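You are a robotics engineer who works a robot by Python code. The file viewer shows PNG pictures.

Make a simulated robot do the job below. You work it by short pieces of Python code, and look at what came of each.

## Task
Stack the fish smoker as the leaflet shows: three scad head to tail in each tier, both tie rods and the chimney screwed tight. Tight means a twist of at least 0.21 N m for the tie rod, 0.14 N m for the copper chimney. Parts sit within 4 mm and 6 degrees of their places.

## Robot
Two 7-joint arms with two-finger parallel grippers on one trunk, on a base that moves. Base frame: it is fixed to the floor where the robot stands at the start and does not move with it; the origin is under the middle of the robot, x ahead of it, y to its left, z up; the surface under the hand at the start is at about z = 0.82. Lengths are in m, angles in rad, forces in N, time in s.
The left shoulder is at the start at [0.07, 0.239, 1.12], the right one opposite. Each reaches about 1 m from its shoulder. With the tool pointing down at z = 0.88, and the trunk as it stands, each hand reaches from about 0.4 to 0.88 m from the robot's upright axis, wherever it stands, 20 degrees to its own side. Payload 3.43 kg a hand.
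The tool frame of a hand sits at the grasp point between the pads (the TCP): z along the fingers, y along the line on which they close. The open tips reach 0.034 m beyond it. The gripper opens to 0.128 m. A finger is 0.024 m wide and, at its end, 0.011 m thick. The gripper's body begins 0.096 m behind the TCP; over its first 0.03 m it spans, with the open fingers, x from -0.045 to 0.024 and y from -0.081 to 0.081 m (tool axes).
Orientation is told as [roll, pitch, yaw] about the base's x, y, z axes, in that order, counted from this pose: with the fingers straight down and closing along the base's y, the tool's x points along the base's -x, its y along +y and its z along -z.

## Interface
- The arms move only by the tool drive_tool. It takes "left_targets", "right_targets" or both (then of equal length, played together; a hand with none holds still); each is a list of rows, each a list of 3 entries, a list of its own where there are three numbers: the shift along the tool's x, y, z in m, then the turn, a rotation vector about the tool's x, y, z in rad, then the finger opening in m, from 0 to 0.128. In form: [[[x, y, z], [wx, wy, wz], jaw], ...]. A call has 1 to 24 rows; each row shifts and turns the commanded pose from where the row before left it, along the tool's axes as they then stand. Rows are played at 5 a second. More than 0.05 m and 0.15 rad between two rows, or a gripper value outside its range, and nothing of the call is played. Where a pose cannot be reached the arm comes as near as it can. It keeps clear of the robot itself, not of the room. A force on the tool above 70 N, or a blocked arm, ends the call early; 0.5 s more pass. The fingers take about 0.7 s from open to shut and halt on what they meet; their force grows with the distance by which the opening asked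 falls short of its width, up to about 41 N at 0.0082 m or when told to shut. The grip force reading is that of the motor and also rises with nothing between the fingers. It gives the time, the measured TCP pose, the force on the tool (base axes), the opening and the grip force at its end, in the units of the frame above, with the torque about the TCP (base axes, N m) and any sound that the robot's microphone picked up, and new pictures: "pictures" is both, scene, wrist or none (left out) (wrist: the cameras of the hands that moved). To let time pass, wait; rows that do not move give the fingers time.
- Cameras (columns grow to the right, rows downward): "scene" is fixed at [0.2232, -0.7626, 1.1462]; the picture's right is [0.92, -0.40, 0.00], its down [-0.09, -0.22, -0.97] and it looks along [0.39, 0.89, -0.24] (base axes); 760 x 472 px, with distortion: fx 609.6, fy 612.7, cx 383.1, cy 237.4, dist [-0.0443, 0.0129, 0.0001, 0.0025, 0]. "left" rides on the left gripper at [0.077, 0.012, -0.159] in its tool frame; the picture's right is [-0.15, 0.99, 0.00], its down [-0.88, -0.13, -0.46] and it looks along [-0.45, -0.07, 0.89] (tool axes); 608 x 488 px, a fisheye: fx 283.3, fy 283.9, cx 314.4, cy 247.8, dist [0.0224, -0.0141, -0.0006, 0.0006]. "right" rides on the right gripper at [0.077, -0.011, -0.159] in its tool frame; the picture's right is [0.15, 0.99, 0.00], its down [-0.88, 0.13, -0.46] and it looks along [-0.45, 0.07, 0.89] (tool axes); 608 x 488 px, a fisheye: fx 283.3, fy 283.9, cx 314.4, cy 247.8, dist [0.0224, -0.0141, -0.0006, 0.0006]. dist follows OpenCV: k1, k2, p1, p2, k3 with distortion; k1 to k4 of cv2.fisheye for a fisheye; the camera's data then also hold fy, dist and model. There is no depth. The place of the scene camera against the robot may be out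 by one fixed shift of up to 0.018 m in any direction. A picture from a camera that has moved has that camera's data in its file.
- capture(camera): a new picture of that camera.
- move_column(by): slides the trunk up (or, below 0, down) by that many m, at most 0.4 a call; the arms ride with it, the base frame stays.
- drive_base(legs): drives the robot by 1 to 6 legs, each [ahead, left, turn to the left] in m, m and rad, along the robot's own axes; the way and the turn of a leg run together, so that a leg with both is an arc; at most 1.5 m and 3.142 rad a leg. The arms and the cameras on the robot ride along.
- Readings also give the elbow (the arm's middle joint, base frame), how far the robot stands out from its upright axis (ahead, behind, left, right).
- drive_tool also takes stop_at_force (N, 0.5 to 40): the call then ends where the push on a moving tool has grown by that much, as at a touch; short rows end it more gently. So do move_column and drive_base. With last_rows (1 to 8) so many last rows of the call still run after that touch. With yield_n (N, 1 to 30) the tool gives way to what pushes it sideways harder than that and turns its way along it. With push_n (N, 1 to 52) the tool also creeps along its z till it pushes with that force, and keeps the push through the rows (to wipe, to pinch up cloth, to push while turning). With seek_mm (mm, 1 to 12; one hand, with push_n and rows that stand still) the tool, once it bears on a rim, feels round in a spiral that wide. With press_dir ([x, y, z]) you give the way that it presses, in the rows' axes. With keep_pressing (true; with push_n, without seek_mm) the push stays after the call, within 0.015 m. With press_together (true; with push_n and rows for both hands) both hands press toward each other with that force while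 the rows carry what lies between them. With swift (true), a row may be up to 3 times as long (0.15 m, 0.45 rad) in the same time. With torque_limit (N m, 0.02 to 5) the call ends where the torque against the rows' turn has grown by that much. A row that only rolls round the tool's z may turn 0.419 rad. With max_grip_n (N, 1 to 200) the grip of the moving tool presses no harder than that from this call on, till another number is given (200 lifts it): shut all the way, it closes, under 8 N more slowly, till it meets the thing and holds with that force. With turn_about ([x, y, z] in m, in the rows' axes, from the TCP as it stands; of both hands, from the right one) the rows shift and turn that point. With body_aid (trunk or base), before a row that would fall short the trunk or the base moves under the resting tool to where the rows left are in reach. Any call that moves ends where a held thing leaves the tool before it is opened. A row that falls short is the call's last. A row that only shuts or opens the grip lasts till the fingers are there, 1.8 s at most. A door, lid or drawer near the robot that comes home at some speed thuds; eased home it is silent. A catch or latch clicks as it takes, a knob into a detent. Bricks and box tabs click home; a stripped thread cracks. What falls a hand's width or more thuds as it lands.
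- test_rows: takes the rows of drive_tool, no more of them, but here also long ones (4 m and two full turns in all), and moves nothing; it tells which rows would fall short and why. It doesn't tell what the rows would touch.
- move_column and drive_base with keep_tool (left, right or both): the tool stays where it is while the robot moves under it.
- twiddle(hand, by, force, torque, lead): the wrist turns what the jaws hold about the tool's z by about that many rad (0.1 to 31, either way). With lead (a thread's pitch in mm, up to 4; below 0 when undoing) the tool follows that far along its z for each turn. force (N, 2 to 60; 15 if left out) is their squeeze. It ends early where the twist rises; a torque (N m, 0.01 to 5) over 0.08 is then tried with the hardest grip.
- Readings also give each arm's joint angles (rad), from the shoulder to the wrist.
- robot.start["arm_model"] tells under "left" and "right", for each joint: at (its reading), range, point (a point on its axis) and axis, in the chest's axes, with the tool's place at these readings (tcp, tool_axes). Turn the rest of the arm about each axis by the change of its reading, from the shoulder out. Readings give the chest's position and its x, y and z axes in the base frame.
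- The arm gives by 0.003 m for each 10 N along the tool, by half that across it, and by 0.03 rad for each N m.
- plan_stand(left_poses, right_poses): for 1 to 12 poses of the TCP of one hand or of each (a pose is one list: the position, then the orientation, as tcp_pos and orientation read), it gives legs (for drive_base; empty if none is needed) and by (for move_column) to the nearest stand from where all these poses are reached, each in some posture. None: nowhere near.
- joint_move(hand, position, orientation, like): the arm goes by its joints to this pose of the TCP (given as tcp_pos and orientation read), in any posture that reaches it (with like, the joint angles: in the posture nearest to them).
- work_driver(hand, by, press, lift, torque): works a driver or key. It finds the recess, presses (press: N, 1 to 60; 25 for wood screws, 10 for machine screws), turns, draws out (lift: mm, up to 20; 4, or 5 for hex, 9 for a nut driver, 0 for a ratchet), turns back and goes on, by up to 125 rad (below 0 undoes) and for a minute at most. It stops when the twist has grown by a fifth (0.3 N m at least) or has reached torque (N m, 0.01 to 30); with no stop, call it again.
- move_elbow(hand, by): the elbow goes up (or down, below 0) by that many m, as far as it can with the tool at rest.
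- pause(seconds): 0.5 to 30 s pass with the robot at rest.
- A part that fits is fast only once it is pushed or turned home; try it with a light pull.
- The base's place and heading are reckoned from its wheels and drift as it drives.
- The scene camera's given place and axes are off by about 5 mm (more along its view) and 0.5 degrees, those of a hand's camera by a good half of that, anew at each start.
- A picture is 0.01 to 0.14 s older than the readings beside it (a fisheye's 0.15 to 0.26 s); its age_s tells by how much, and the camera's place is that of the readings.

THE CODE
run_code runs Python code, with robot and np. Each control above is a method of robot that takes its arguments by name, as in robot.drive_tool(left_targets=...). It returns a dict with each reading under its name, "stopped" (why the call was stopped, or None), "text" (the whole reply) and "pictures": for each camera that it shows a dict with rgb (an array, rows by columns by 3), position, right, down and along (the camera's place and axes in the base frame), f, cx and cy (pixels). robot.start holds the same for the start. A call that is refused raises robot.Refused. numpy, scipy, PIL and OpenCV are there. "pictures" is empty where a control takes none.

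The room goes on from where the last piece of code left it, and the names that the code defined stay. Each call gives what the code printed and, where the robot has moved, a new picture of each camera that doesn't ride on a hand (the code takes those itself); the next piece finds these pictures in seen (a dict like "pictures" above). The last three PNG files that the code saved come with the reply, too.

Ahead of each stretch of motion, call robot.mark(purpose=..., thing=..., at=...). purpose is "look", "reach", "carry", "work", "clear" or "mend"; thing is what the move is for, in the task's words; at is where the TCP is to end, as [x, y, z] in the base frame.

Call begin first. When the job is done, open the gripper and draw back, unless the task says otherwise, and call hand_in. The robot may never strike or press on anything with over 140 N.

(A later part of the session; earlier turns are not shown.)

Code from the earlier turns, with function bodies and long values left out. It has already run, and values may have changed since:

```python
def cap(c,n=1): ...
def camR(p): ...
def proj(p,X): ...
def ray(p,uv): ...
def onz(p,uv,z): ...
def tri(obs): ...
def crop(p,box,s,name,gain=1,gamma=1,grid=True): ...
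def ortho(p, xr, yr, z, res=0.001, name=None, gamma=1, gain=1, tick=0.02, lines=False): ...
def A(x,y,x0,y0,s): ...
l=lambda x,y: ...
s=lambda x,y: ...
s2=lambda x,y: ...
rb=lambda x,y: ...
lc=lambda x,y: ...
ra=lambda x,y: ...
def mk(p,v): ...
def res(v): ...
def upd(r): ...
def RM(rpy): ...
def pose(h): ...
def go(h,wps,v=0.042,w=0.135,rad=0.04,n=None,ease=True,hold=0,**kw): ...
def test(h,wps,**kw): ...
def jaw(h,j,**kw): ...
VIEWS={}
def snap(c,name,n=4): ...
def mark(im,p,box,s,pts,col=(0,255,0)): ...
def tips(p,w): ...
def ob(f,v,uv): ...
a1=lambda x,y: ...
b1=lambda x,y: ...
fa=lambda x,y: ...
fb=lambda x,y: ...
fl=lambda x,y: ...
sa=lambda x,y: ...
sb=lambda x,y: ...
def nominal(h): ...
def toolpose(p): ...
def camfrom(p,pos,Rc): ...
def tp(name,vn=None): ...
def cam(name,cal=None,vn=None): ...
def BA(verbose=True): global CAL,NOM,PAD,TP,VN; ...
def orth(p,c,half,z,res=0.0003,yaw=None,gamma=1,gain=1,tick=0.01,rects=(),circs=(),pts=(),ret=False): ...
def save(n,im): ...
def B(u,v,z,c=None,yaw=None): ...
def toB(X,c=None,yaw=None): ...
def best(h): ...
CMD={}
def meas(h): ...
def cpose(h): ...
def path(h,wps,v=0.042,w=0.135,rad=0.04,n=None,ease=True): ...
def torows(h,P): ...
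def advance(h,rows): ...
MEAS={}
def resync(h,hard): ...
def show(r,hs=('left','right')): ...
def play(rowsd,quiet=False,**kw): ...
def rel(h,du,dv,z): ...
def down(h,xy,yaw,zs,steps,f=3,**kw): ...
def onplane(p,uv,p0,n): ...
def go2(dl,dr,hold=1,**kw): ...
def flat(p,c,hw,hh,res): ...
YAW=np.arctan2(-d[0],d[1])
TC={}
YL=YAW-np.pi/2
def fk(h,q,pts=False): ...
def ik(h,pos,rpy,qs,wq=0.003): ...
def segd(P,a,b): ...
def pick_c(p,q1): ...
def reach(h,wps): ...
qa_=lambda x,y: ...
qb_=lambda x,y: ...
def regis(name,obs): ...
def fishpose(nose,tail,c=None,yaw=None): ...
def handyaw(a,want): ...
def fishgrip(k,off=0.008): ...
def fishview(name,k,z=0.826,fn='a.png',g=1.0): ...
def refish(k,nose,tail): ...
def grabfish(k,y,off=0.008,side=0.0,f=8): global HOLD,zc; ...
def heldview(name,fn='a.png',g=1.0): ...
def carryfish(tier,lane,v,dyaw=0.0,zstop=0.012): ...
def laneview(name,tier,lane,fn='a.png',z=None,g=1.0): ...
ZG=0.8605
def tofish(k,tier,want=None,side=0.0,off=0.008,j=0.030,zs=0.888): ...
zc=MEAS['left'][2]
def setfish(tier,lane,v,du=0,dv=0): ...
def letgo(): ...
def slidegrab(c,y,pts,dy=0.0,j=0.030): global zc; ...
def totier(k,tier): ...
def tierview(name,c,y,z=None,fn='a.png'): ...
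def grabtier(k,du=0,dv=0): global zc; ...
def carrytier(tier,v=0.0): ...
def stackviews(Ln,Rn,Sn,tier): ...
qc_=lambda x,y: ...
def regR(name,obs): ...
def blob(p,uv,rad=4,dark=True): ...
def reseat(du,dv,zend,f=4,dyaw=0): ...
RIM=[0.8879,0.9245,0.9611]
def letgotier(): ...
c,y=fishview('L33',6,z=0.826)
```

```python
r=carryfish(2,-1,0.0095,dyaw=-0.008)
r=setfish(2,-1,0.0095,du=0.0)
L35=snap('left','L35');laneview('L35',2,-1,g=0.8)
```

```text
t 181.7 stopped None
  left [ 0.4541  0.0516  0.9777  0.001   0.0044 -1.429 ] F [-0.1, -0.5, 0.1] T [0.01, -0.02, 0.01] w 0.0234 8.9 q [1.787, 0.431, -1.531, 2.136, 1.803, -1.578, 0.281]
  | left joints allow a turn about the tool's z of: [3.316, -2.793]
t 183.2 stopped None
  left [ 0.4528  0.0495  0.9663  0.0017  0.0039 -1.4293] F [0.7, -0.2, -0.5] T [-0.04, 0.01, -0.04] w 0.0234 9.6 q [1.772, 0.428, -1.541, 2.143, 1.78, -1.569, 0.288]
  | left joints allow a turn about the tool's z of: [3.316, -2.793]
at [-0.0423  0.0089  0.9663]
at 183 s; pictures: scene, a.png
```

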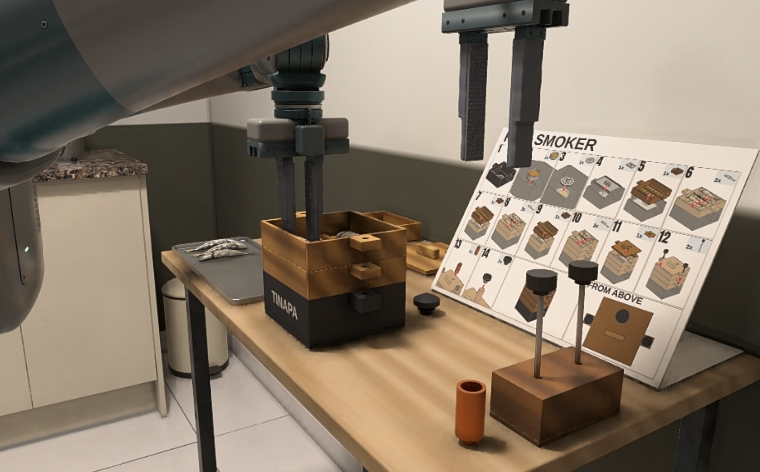

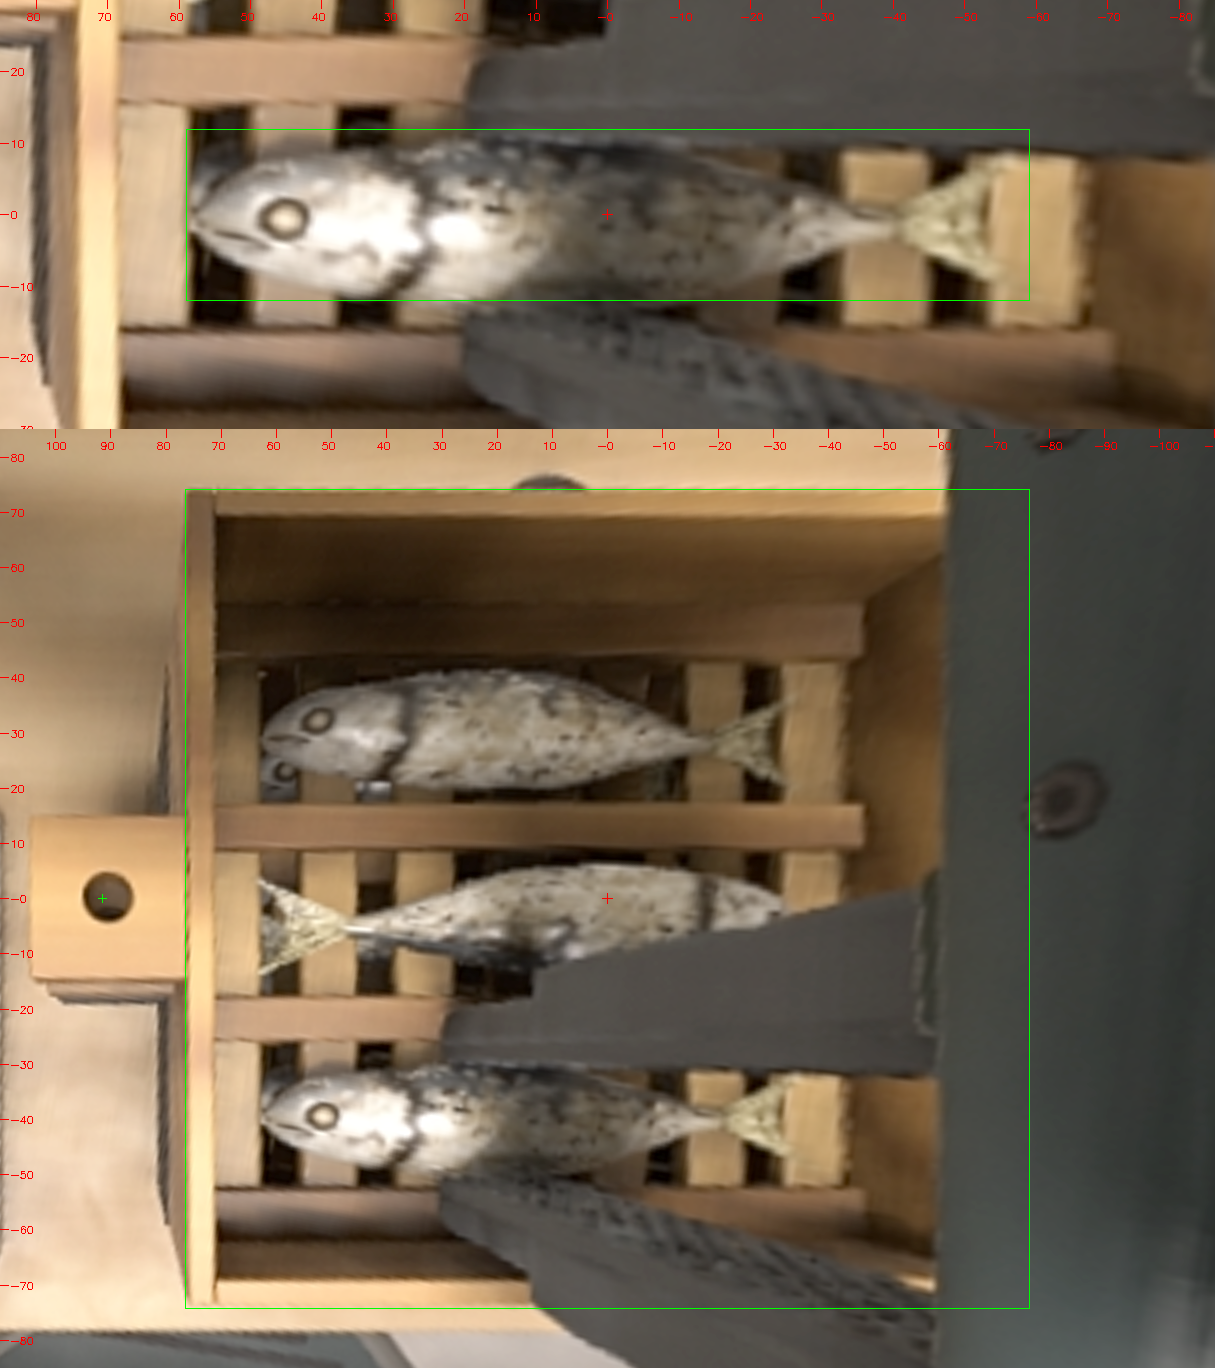

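```python
robot.mark(purpose='clear',thing='scad',at=(CMD['left'][:3]+[0,0,0.055]).tolist())
r=play({'left':torows('left',[np.r_[rel('left',0.0008,0,CMD['left'][2]+0.0003),CMD['left'][3:],0.030]])},quiet=True)
L36=snap('left','L36',2);laneview('L36',2,-1,'c.png',z=RIM[2]-0.0295,g=0.8)
r=totier('T3',2)
L37=snap('left','L37');tierview('L37',*TC['T3']);print(toB(MEAS['left'][:3],*TC['T3']))
R23=snap('right','R23');crop(R23,(400,90,608,280),6,'b.png',gamma=0.7)
```

```text
t 187.8 stopped None
  left [ 0.6713  0.4753  0.9043 -0.0022  0.0012 -1.4064] F [-0.4, -0.1, 0.5] T [0.01, -0.01, 0.0] w 0.027 0.1 q [1.613, 0.956, -1.569, 1.344, 1.583, -1.609, -1.021]
  | left joints allow a turn about the tool's z of: [1.92, -4.014]
[-0.0741  0.0019  0.9043]
at 188 s; pictures: scene, c.png, a.png, b.png
```

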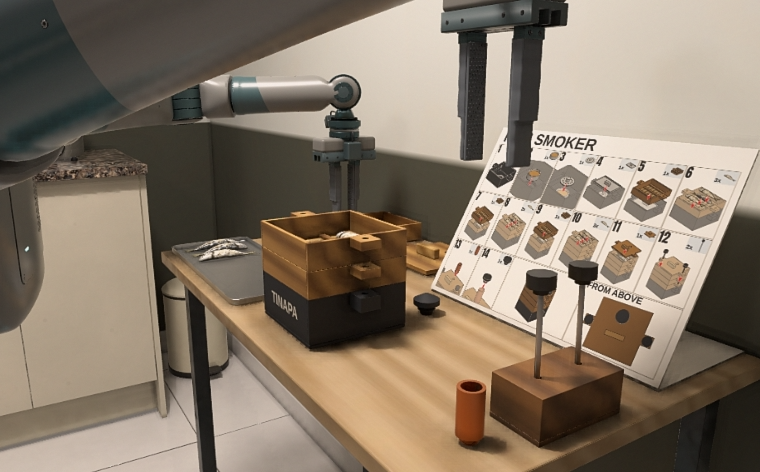

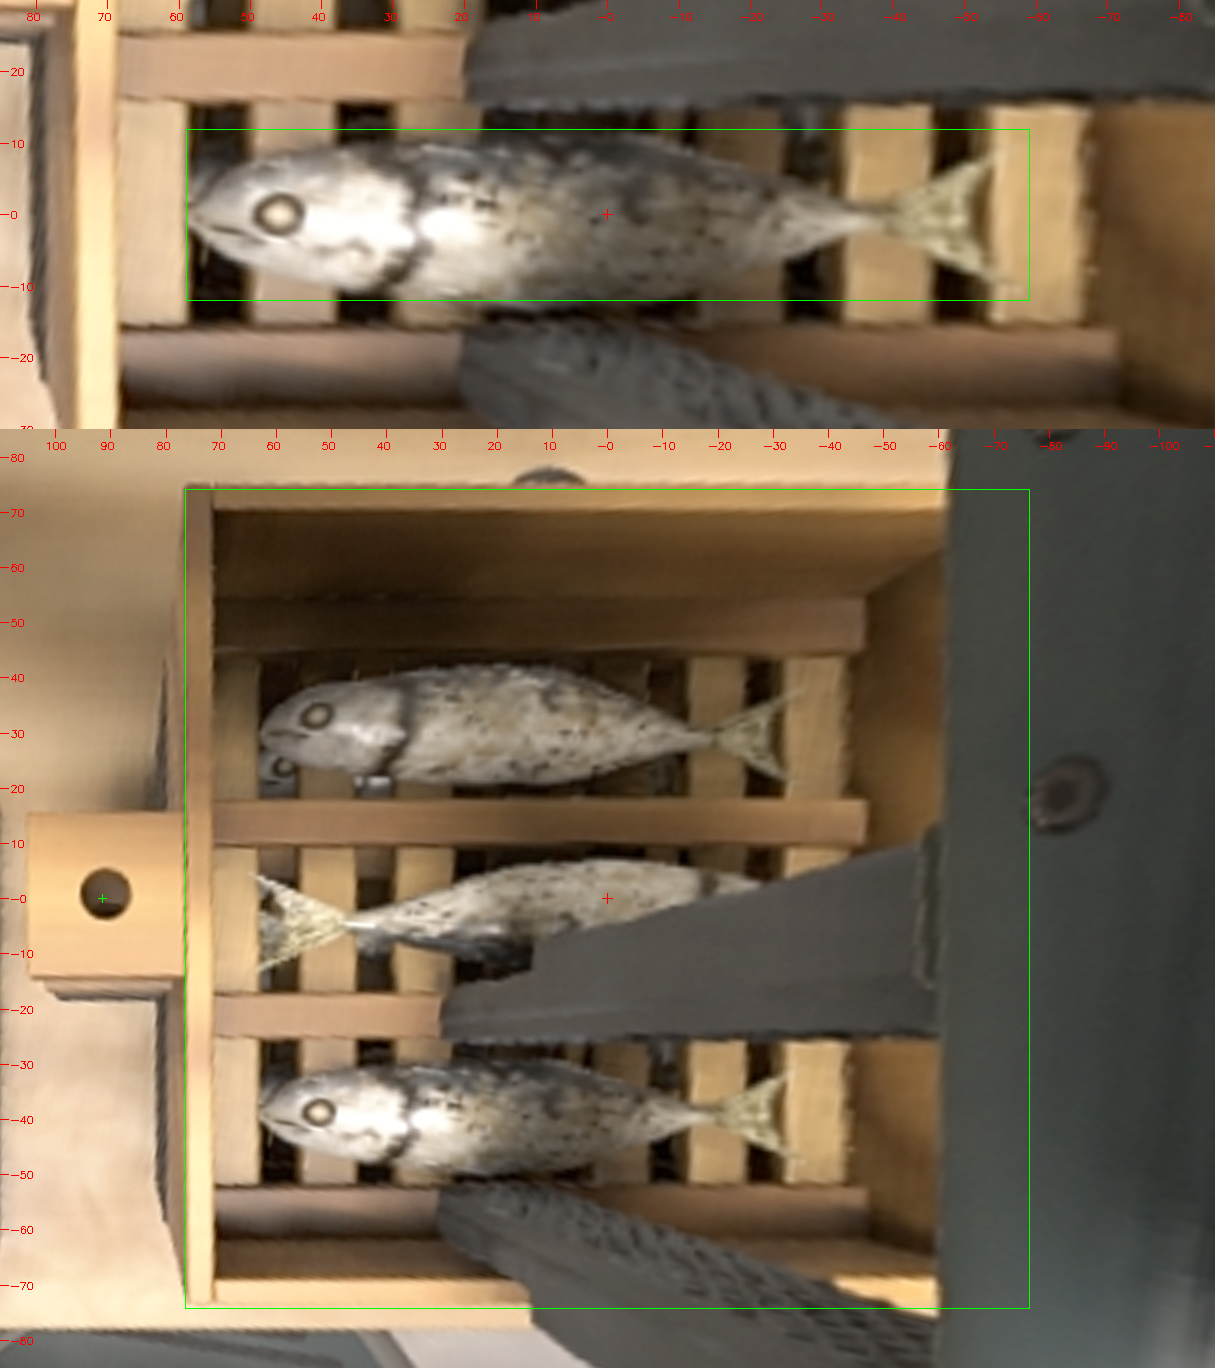

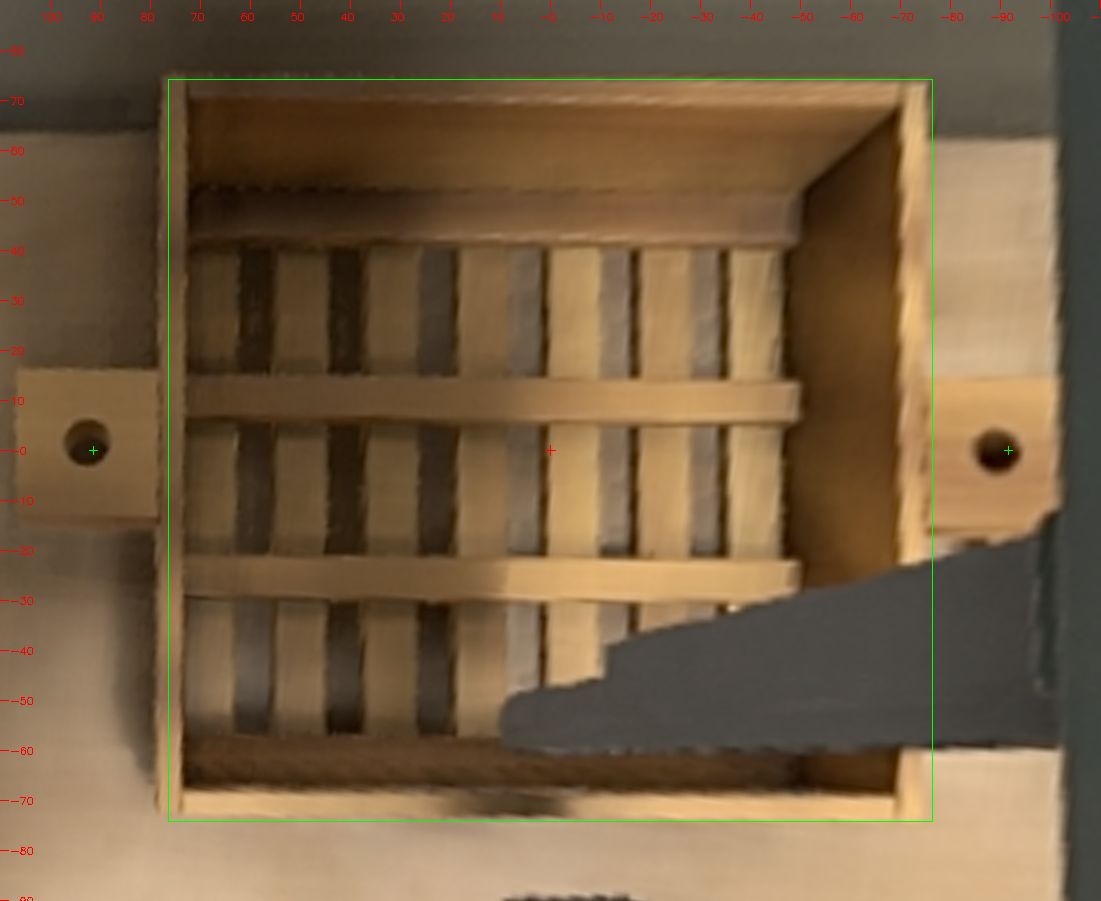

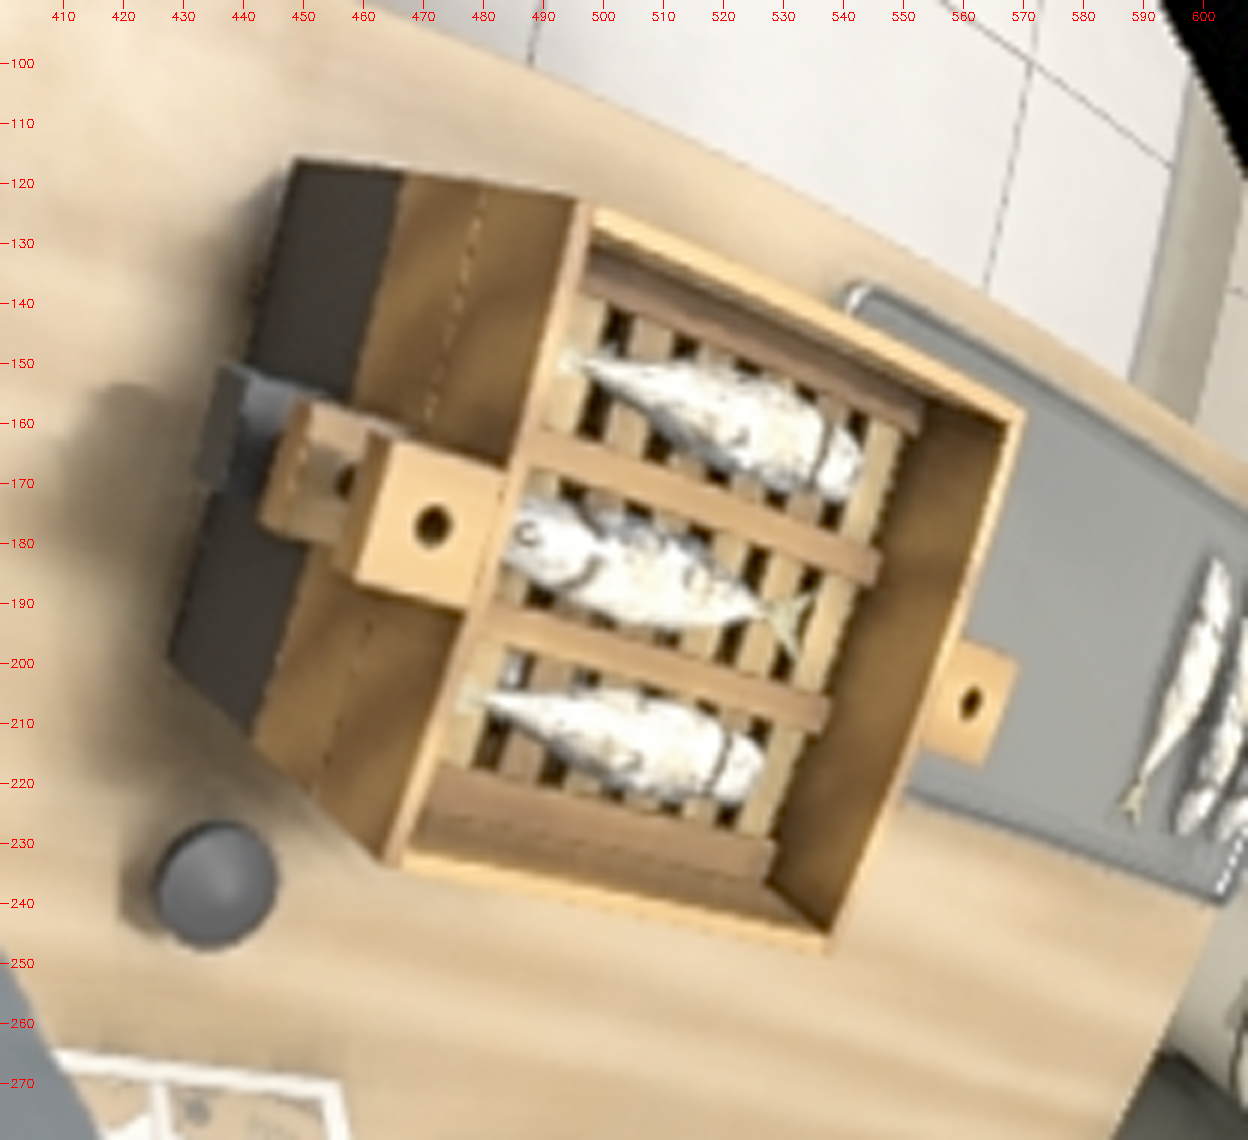

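```python
c,y=TC['T3'];TC['T3']=(B(0.00065,0.0016,0.86,c,y),y-0.009)
o=grabtier('T3');print(o)
L38=snap('left','L38',2)
def carrytier(tier,v=0.0):
    zr=RIM[tier];p=CMD['left'][:3];zs=zr+0.0366+zc-0.8599;tg=B(-0.0722,v,zs)
    robot.mark(purpose='carry',thing='tier',at=tg.tolist())
    zt=zs+0.035;yy=0.27;f=(p[1]-yy)/(p[1]-tg[1])
    wp=[([p[0],p[1],0.945],None,None),([p[0]+f*(tg[0]-p[0]),yy,zt+0.008],YL,None),(B(-0.0722,v,zt),YL,None),(B(-0.0722,v,zs+0.018),YL,None)]
    reach('left',wp)
    P=path('left',wp,v=0.038,rad=[0.03,0.03,0.012])
    P+=[np.r_[B(-0.0722,v,zs+dz),0,0,YL,0] for dz in(0.014,0.011,0.009,0.008,0.008)]
    return play({'left':torows('left',P)})
r=carrytier(2,o[1]-0.0012)
L39=snap('left','L39');R24=snap('right','R24');S10=snap('scene','S10')
stackviews('L39','R24','S10',2)
```

```text
t 190.9 stopped None
  left [ 0.6734  0.4756  0.8733  0.0005 -0.0029 -1.4163] F [0.2, 0.0, 0.1] T [0.02, 0.01, -0.01] w 0.0269 0.0 q [1.559, 0.955, -1.566, 1.337, 1.566, -1.559, -1.035]
  | left joints allow a turn about the tool's z of: [1.92, -4.014]
t 191.5 stopped None
  left [ 0.673   0.4758  0.873   0.0016 -0.0031 -1.4166] F [0.0, 0.09, -0.11] T [0.08, -0.04, -0.05] w 0.0043 41.3 q [1.557, 0.956, -1.566, 1.339, 1.566, -1.557, -1.035]
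  | left joints allow a turn about the tool's z of: [1.92, -4.014]
[-0.073  -0.0001  0.873 ]
t 197.0 stopped None
  left [ 0.4235  0.0343  1.019   0.0023 -0.0002 -1.4162] F [1.3, -0.2, -1.2] T [-0.03, 0.1, 0.0] w 0.0044 40.9 q [1.871, 0.386, -1.489, 2.161, 1.904, -1.576, 0.37]
  | left joints allow a turn about the tool's z of: [3.491, -3.491]
rim 1.0058294049500176 [-0.0736 -0.0016  1.019 ] [-0.0727 -0.0014  1.0189]
at 197 s; pictures: scene, a.png, b.png, c.png
```

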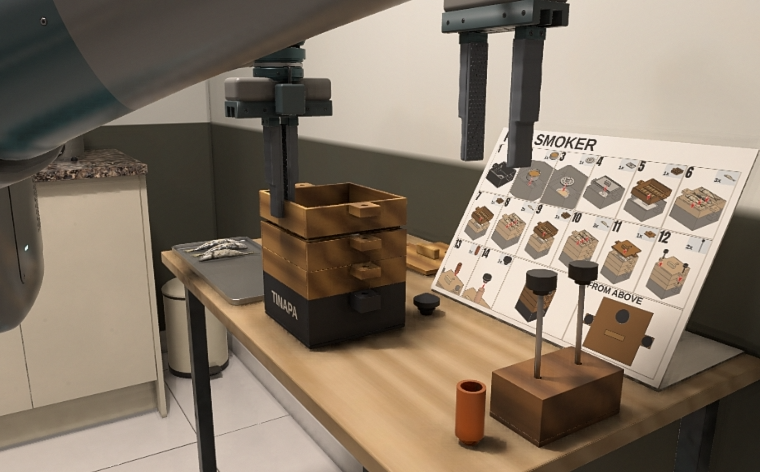

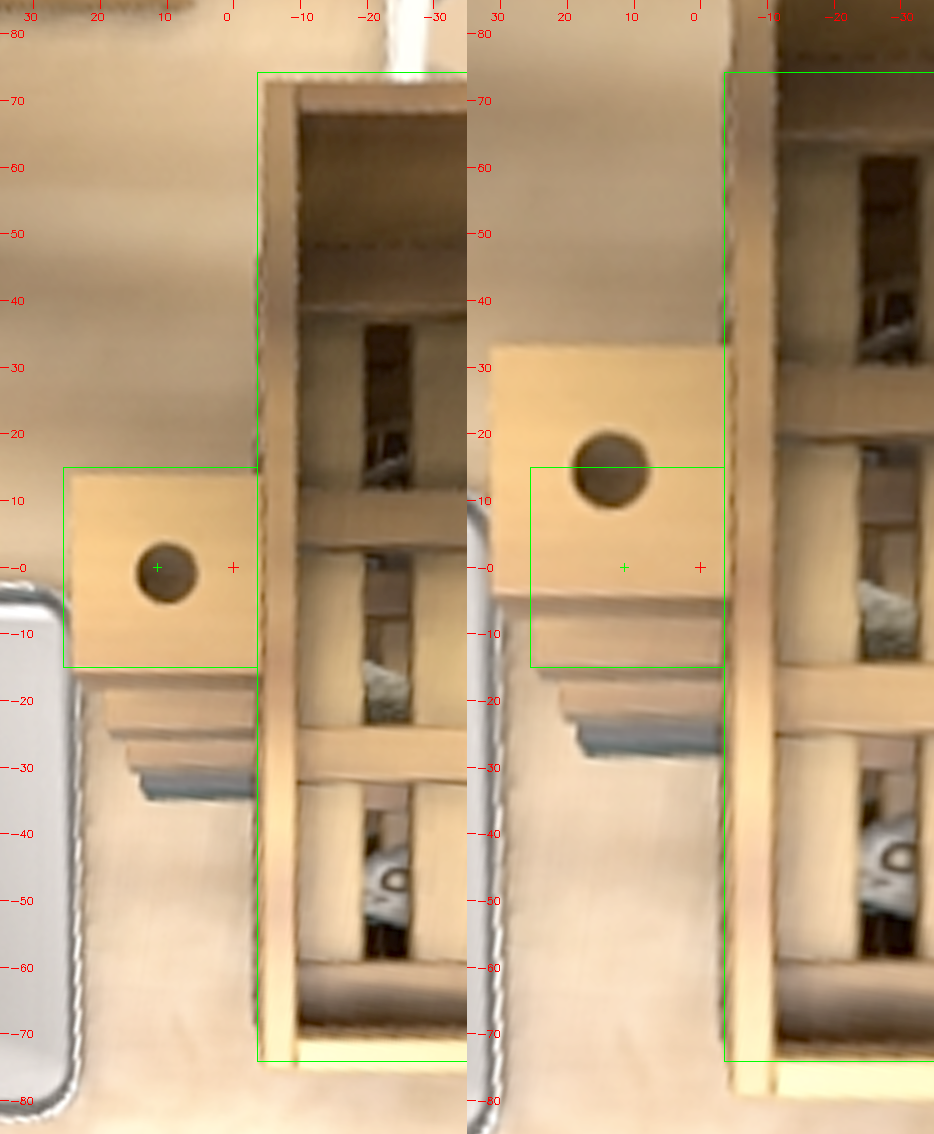

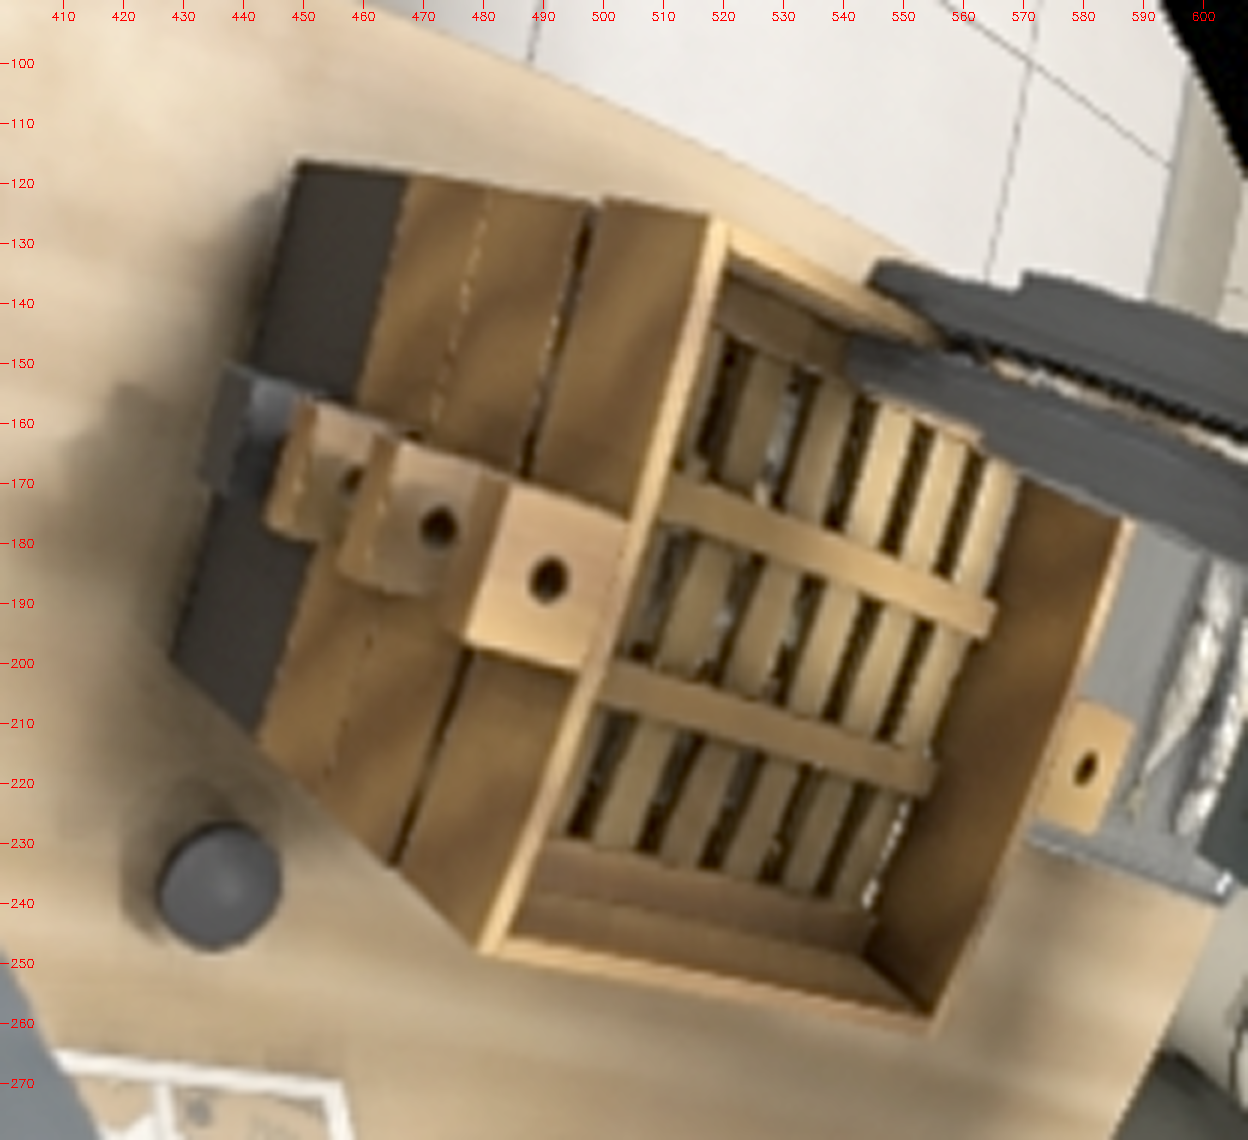

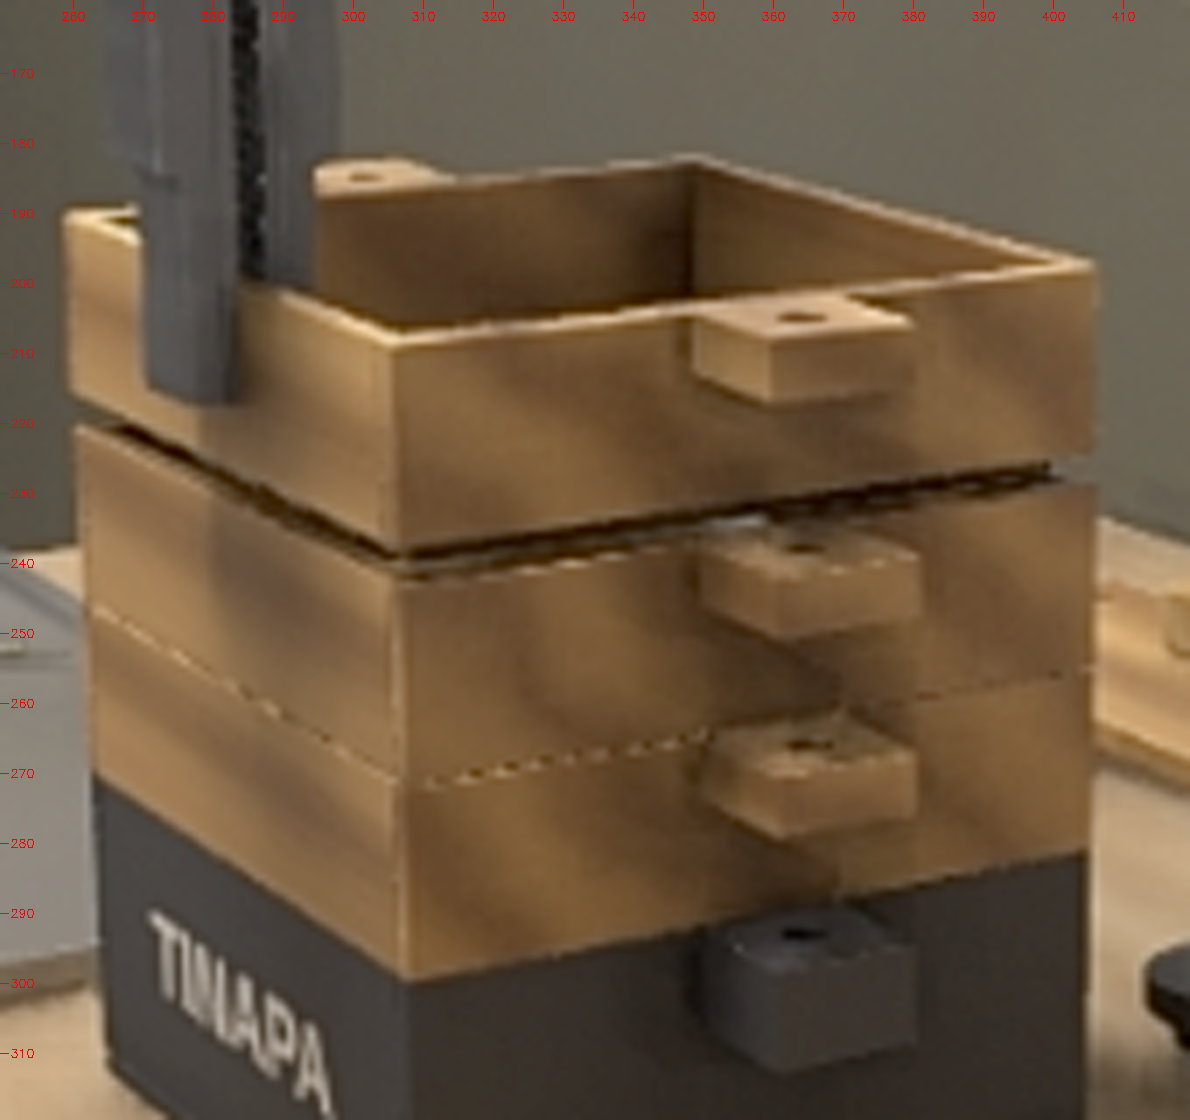

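```python
robot.mark(purpose='carry',thing='tier',at=B(-0.0727,-0.0007,1.011).tolist())
r=down('left',rel('left',0.0003,0.0008,0),CMD['left'][5],[1.006],[0.0015],f=4)
print('rim',0.8599+MEAS['left'][2]-zc,toB(MEAS['left'][:3]))
S11=snap('scene','S11');crop(S11,(250,160,420,320),7,'c.png',gamma=0.7)
```

```text
t 198.5 stopped stopped in row 5 (left hand): the force on the tool changed by as much as was asked; the commanded pose now lies on the row's line, as far along as the tool got
  left [ 0.4234  0.0364  1.0153  0.0032 -0.0018 -1.4163] F [-0.8, -0.8, -1.8] T [-0.14, 0.04, -0.03] w 0.0044 40.6 q [1.864, 0.391, -1.491, 2.168, 1.897, -1.574, 0.372]
  | left joints allow a turn about the tool's z of: [3.491, -3.491]
  | stopped in row 5 (left hand): the force on the tool changed by as much as was asked; the commanded pose now lies on the row's line, as far along as the tool got
rim 1.0022066620314785 [-0.0734  0.0005  1.0153]
at 199 s; pictures: scene, c.png
```

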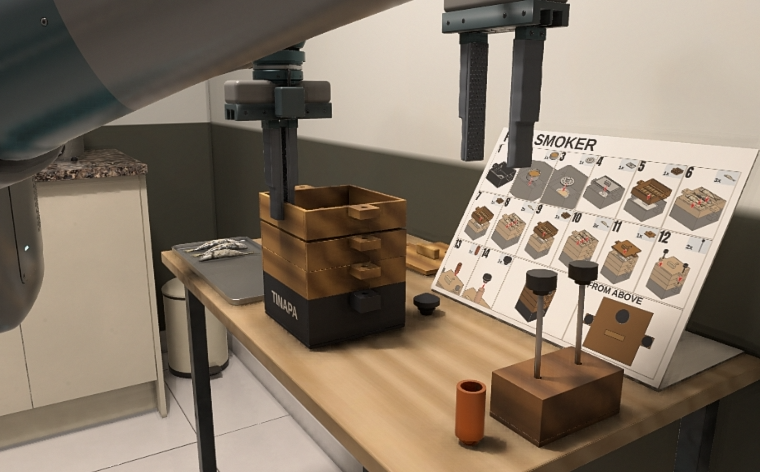

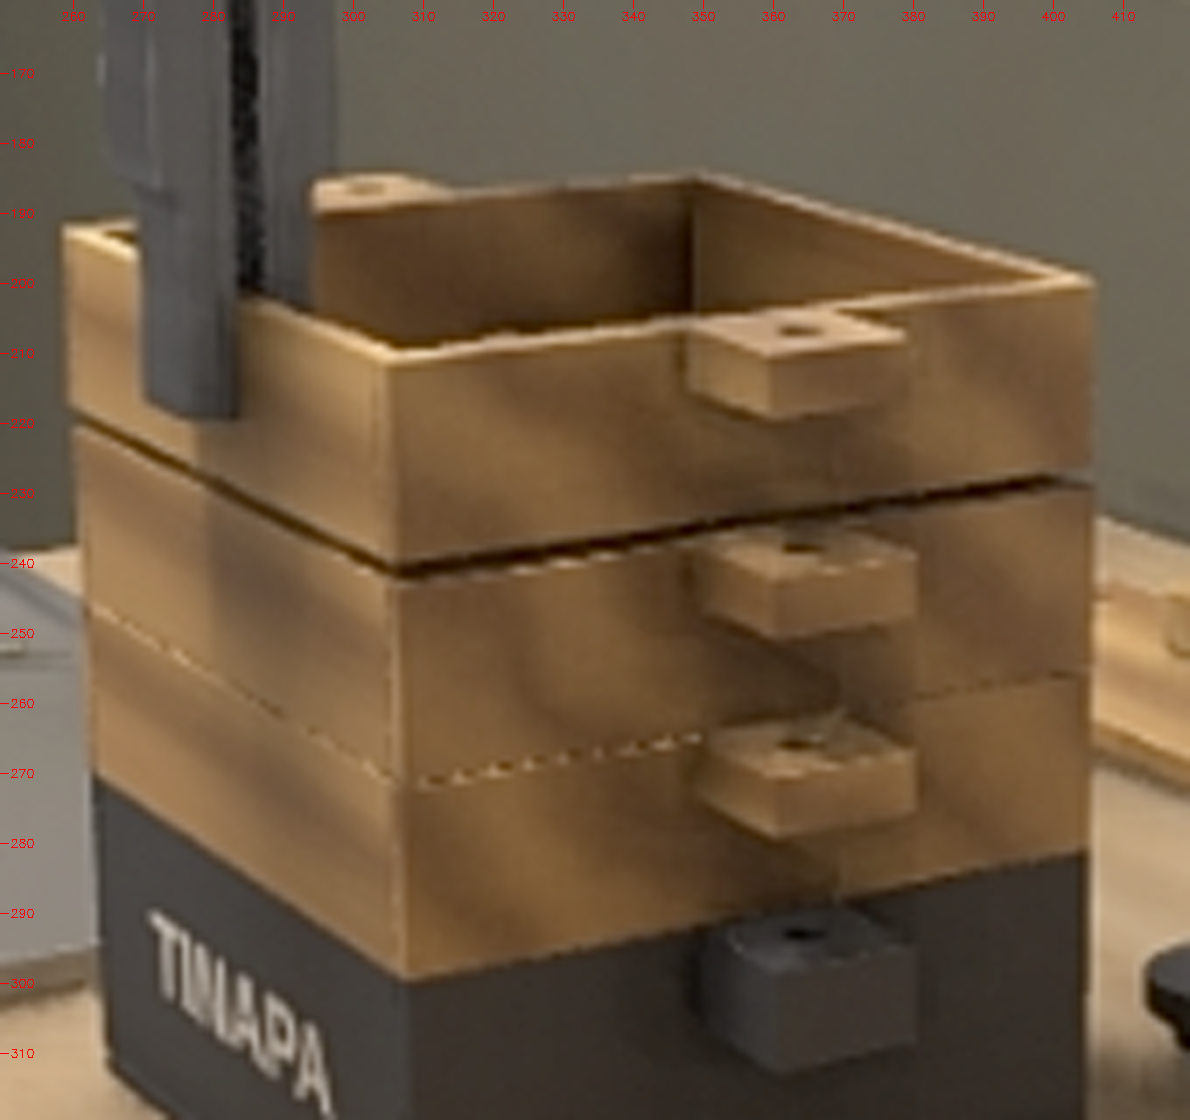

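```python
L40=snap('left','L40',8);R25=snap('right','R25',8);S11=snap('scene','S11',8);stackviews('L40','R25','S11',2)
regR('R25',dict(nearRb2=(296,159),farRb2=(170,660),capc2=(221,885)))
Rc_,Sc=cam('R25'),cam('S11')
for k,a,b in(('T3R',(546,579),(795,331)),('T2R',(438,526),(803,547))):
    ua=blob(VIEWS['R25'],qb_(*a),5);ub=blob(VIEWS['S11'],qc_(*b),4);X,e=tri([(Rc_,ua),(Sc,qc_(*b))]);print(k,toB(X),e,ua,qb_(*a),ub,qc_(*b))
```

```text
rim 1.0022066620314785 [-0.0734  0.0005  1.0153] [-0.0734  0.0005  1.0153]
R25 reg [-0.0004  0.0001  0.0001  0.0002  0.0006  0.0003] [ 0.1 -0.1  0.  -0.1  0.  -0. ]
T3R [-0.0007 -0.0905  1.0018] [array([ 0.5, -0.3]), array([0.5, 0.2])] [490.5815 186.201 ] (490.5, 186.0) [363.7634 209.7598] (363.07142857142856, 206.78571428571428)
T2R [ 0.0005 -0.0908  0.9618] [array([ 0.3, -0.2]), array([0.4, 0.1])] [472.9752 177.8337] (472.5, 177.16666666666669) [364.1669 233.5659] (364.2142857142857, 237.64285714285714)
at 199 s; pictures: a.png, b.png, c.png
```

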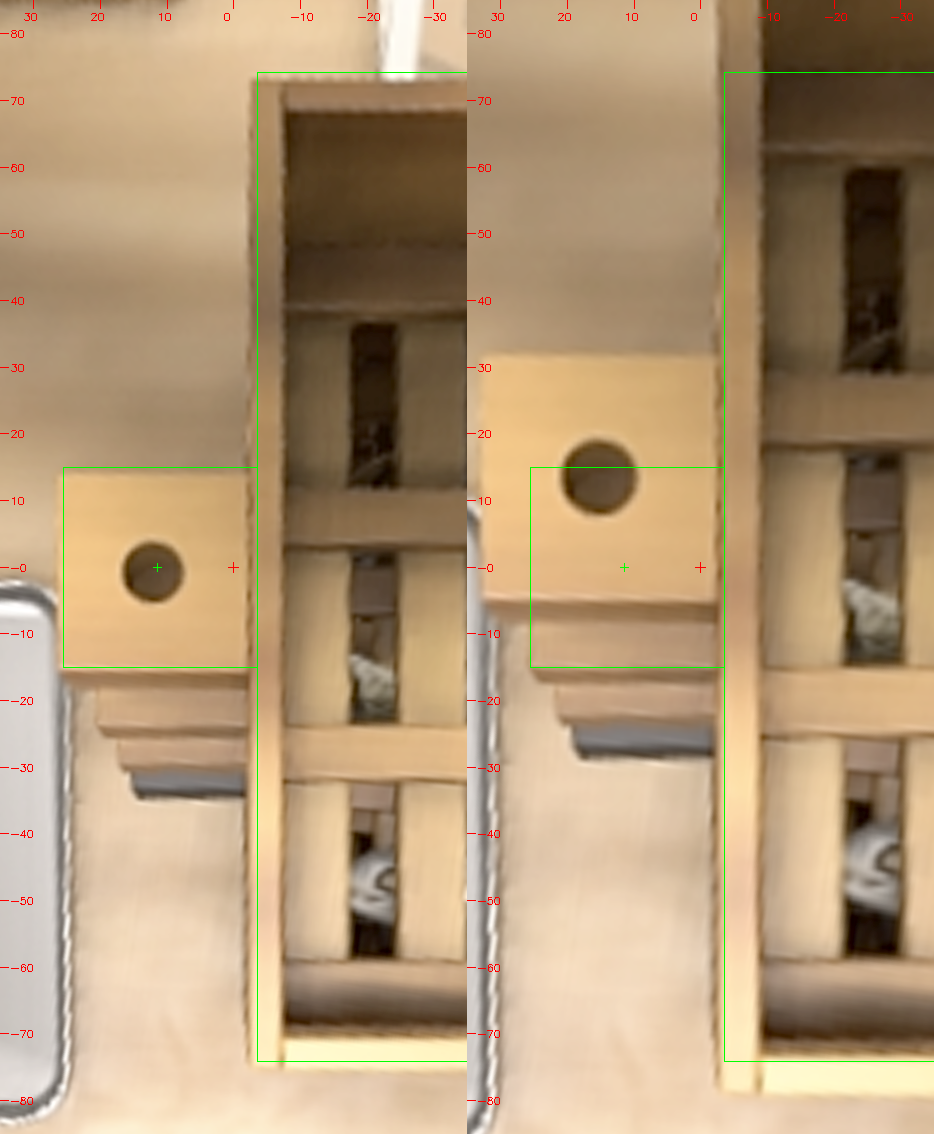

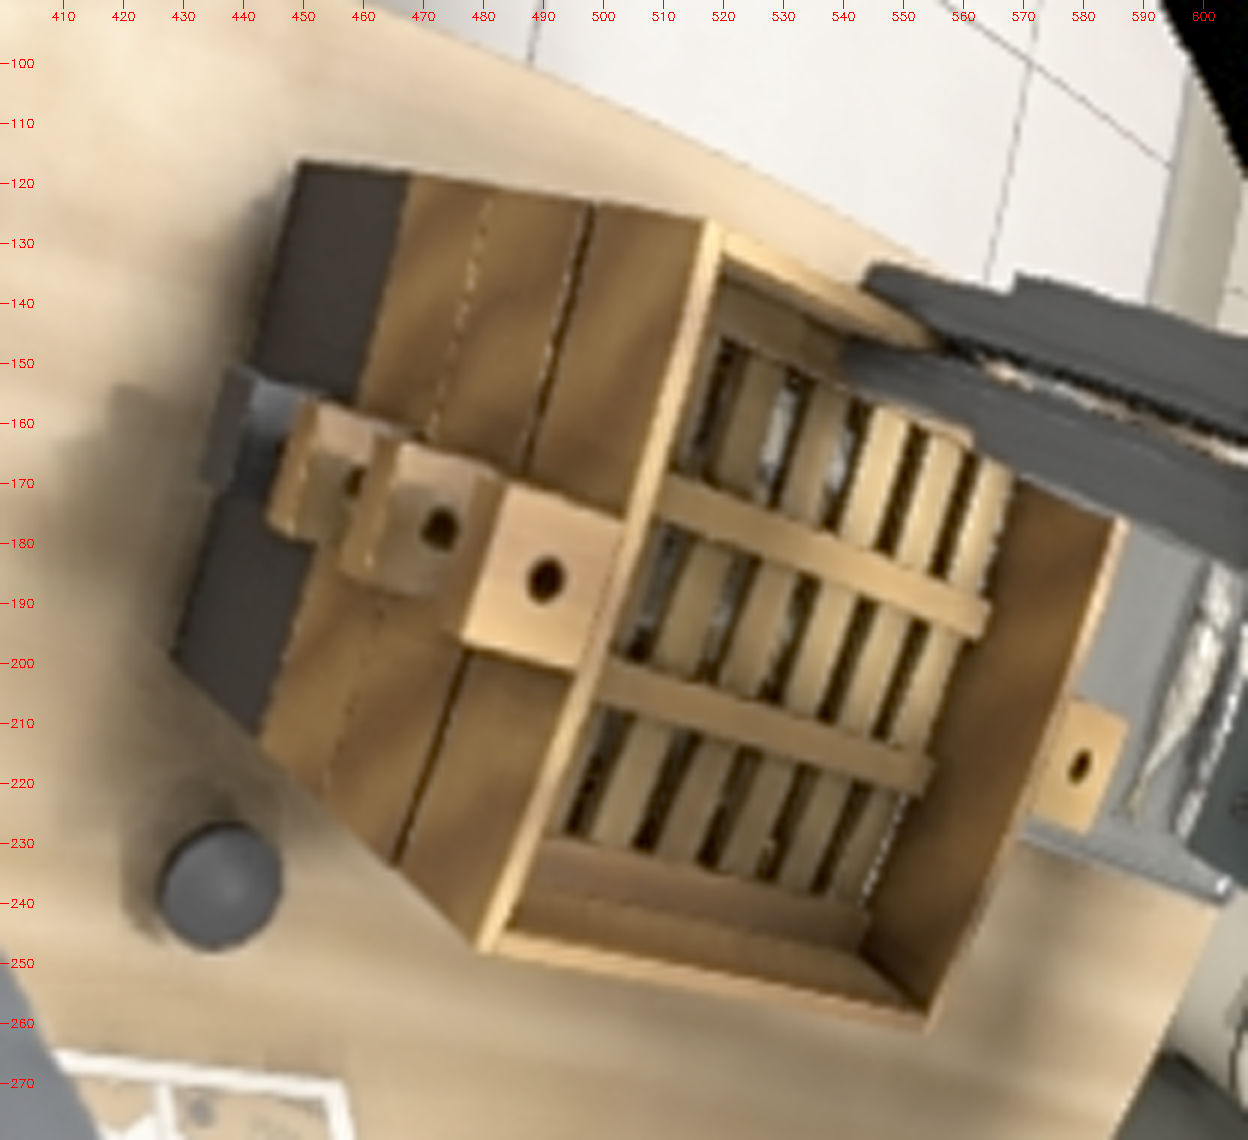

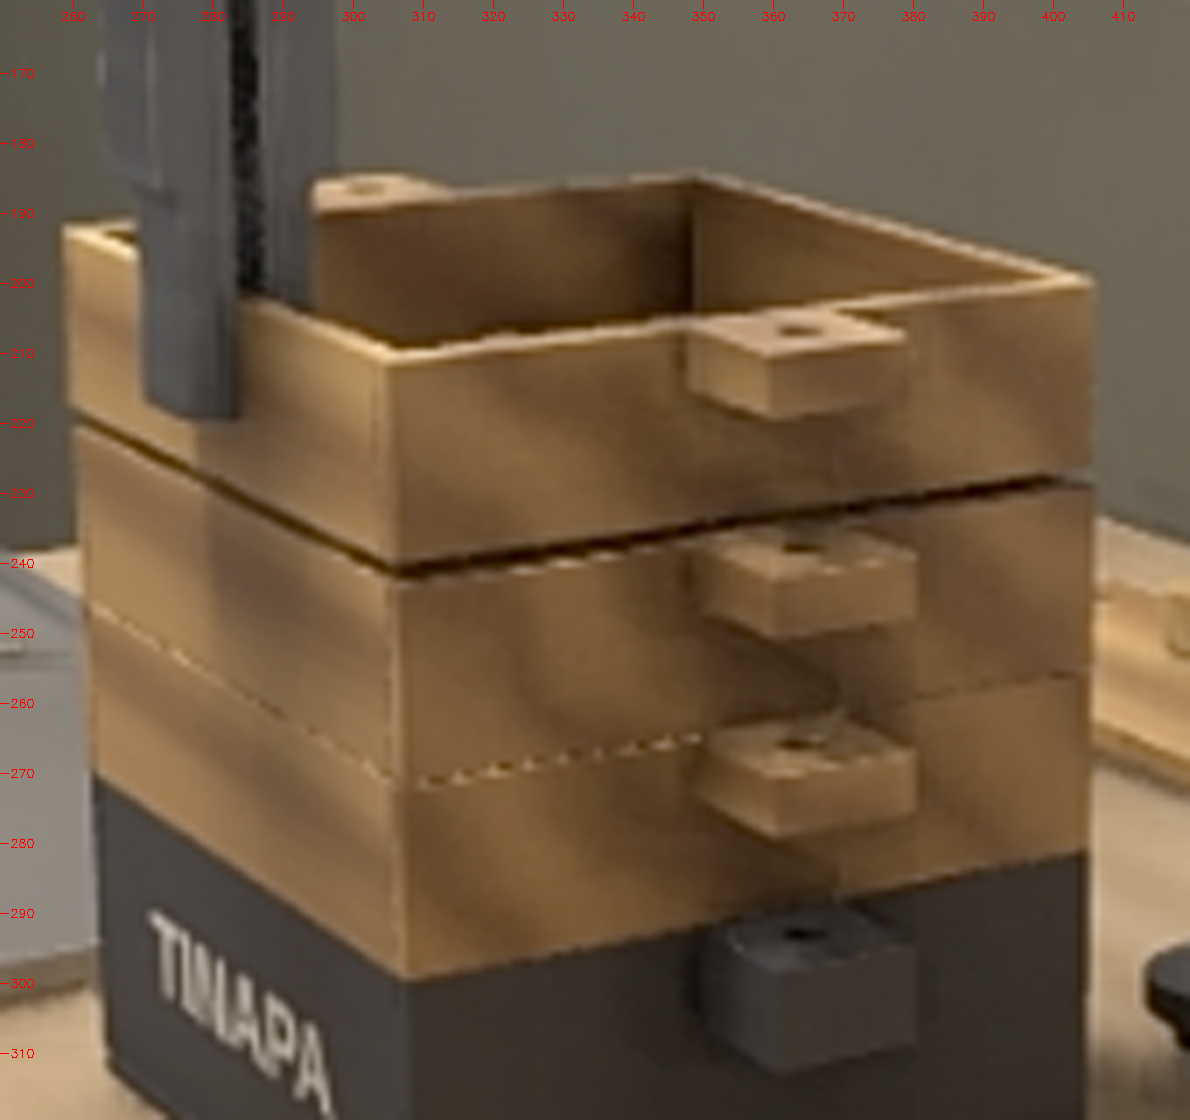

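```python
r=reseat(0.0008,-0.0006,1.005,dyaw=0.003)
S12=snap('scene','S12');crop(S12,(250,160,420,320),7,'c.png',gamma=0.7)
```

```text
t 200.5 stopped stopped in row 7 (left hand): the force on the tool changed by as much as was asked; the commanded pose now lies on the row's line, as far along as the tool got
  left [ 0.4233  0.0356  1.0124  0.0022 -0.0022 -1.417 ] F [0.1, 0.7, -0.1] T [-0.11, 0.08, 0.0] w 0.0044 40.9 q [1.859, 0.387, -1.494, 2.168, 1.888, -1.571, 0.374]
  | left joints allow a turn about the tool's z of: [3.491, -3.491]
  | stopped in row 7 (left hand): the force on the tool changed by as much as was asked; the commanded pose now lies on the row's line, as far along as the tool got
rim 0.9992965687439386 [-0.0736 -0.0002  1.0124]
at 201 s; pictures: scene, c.png
```

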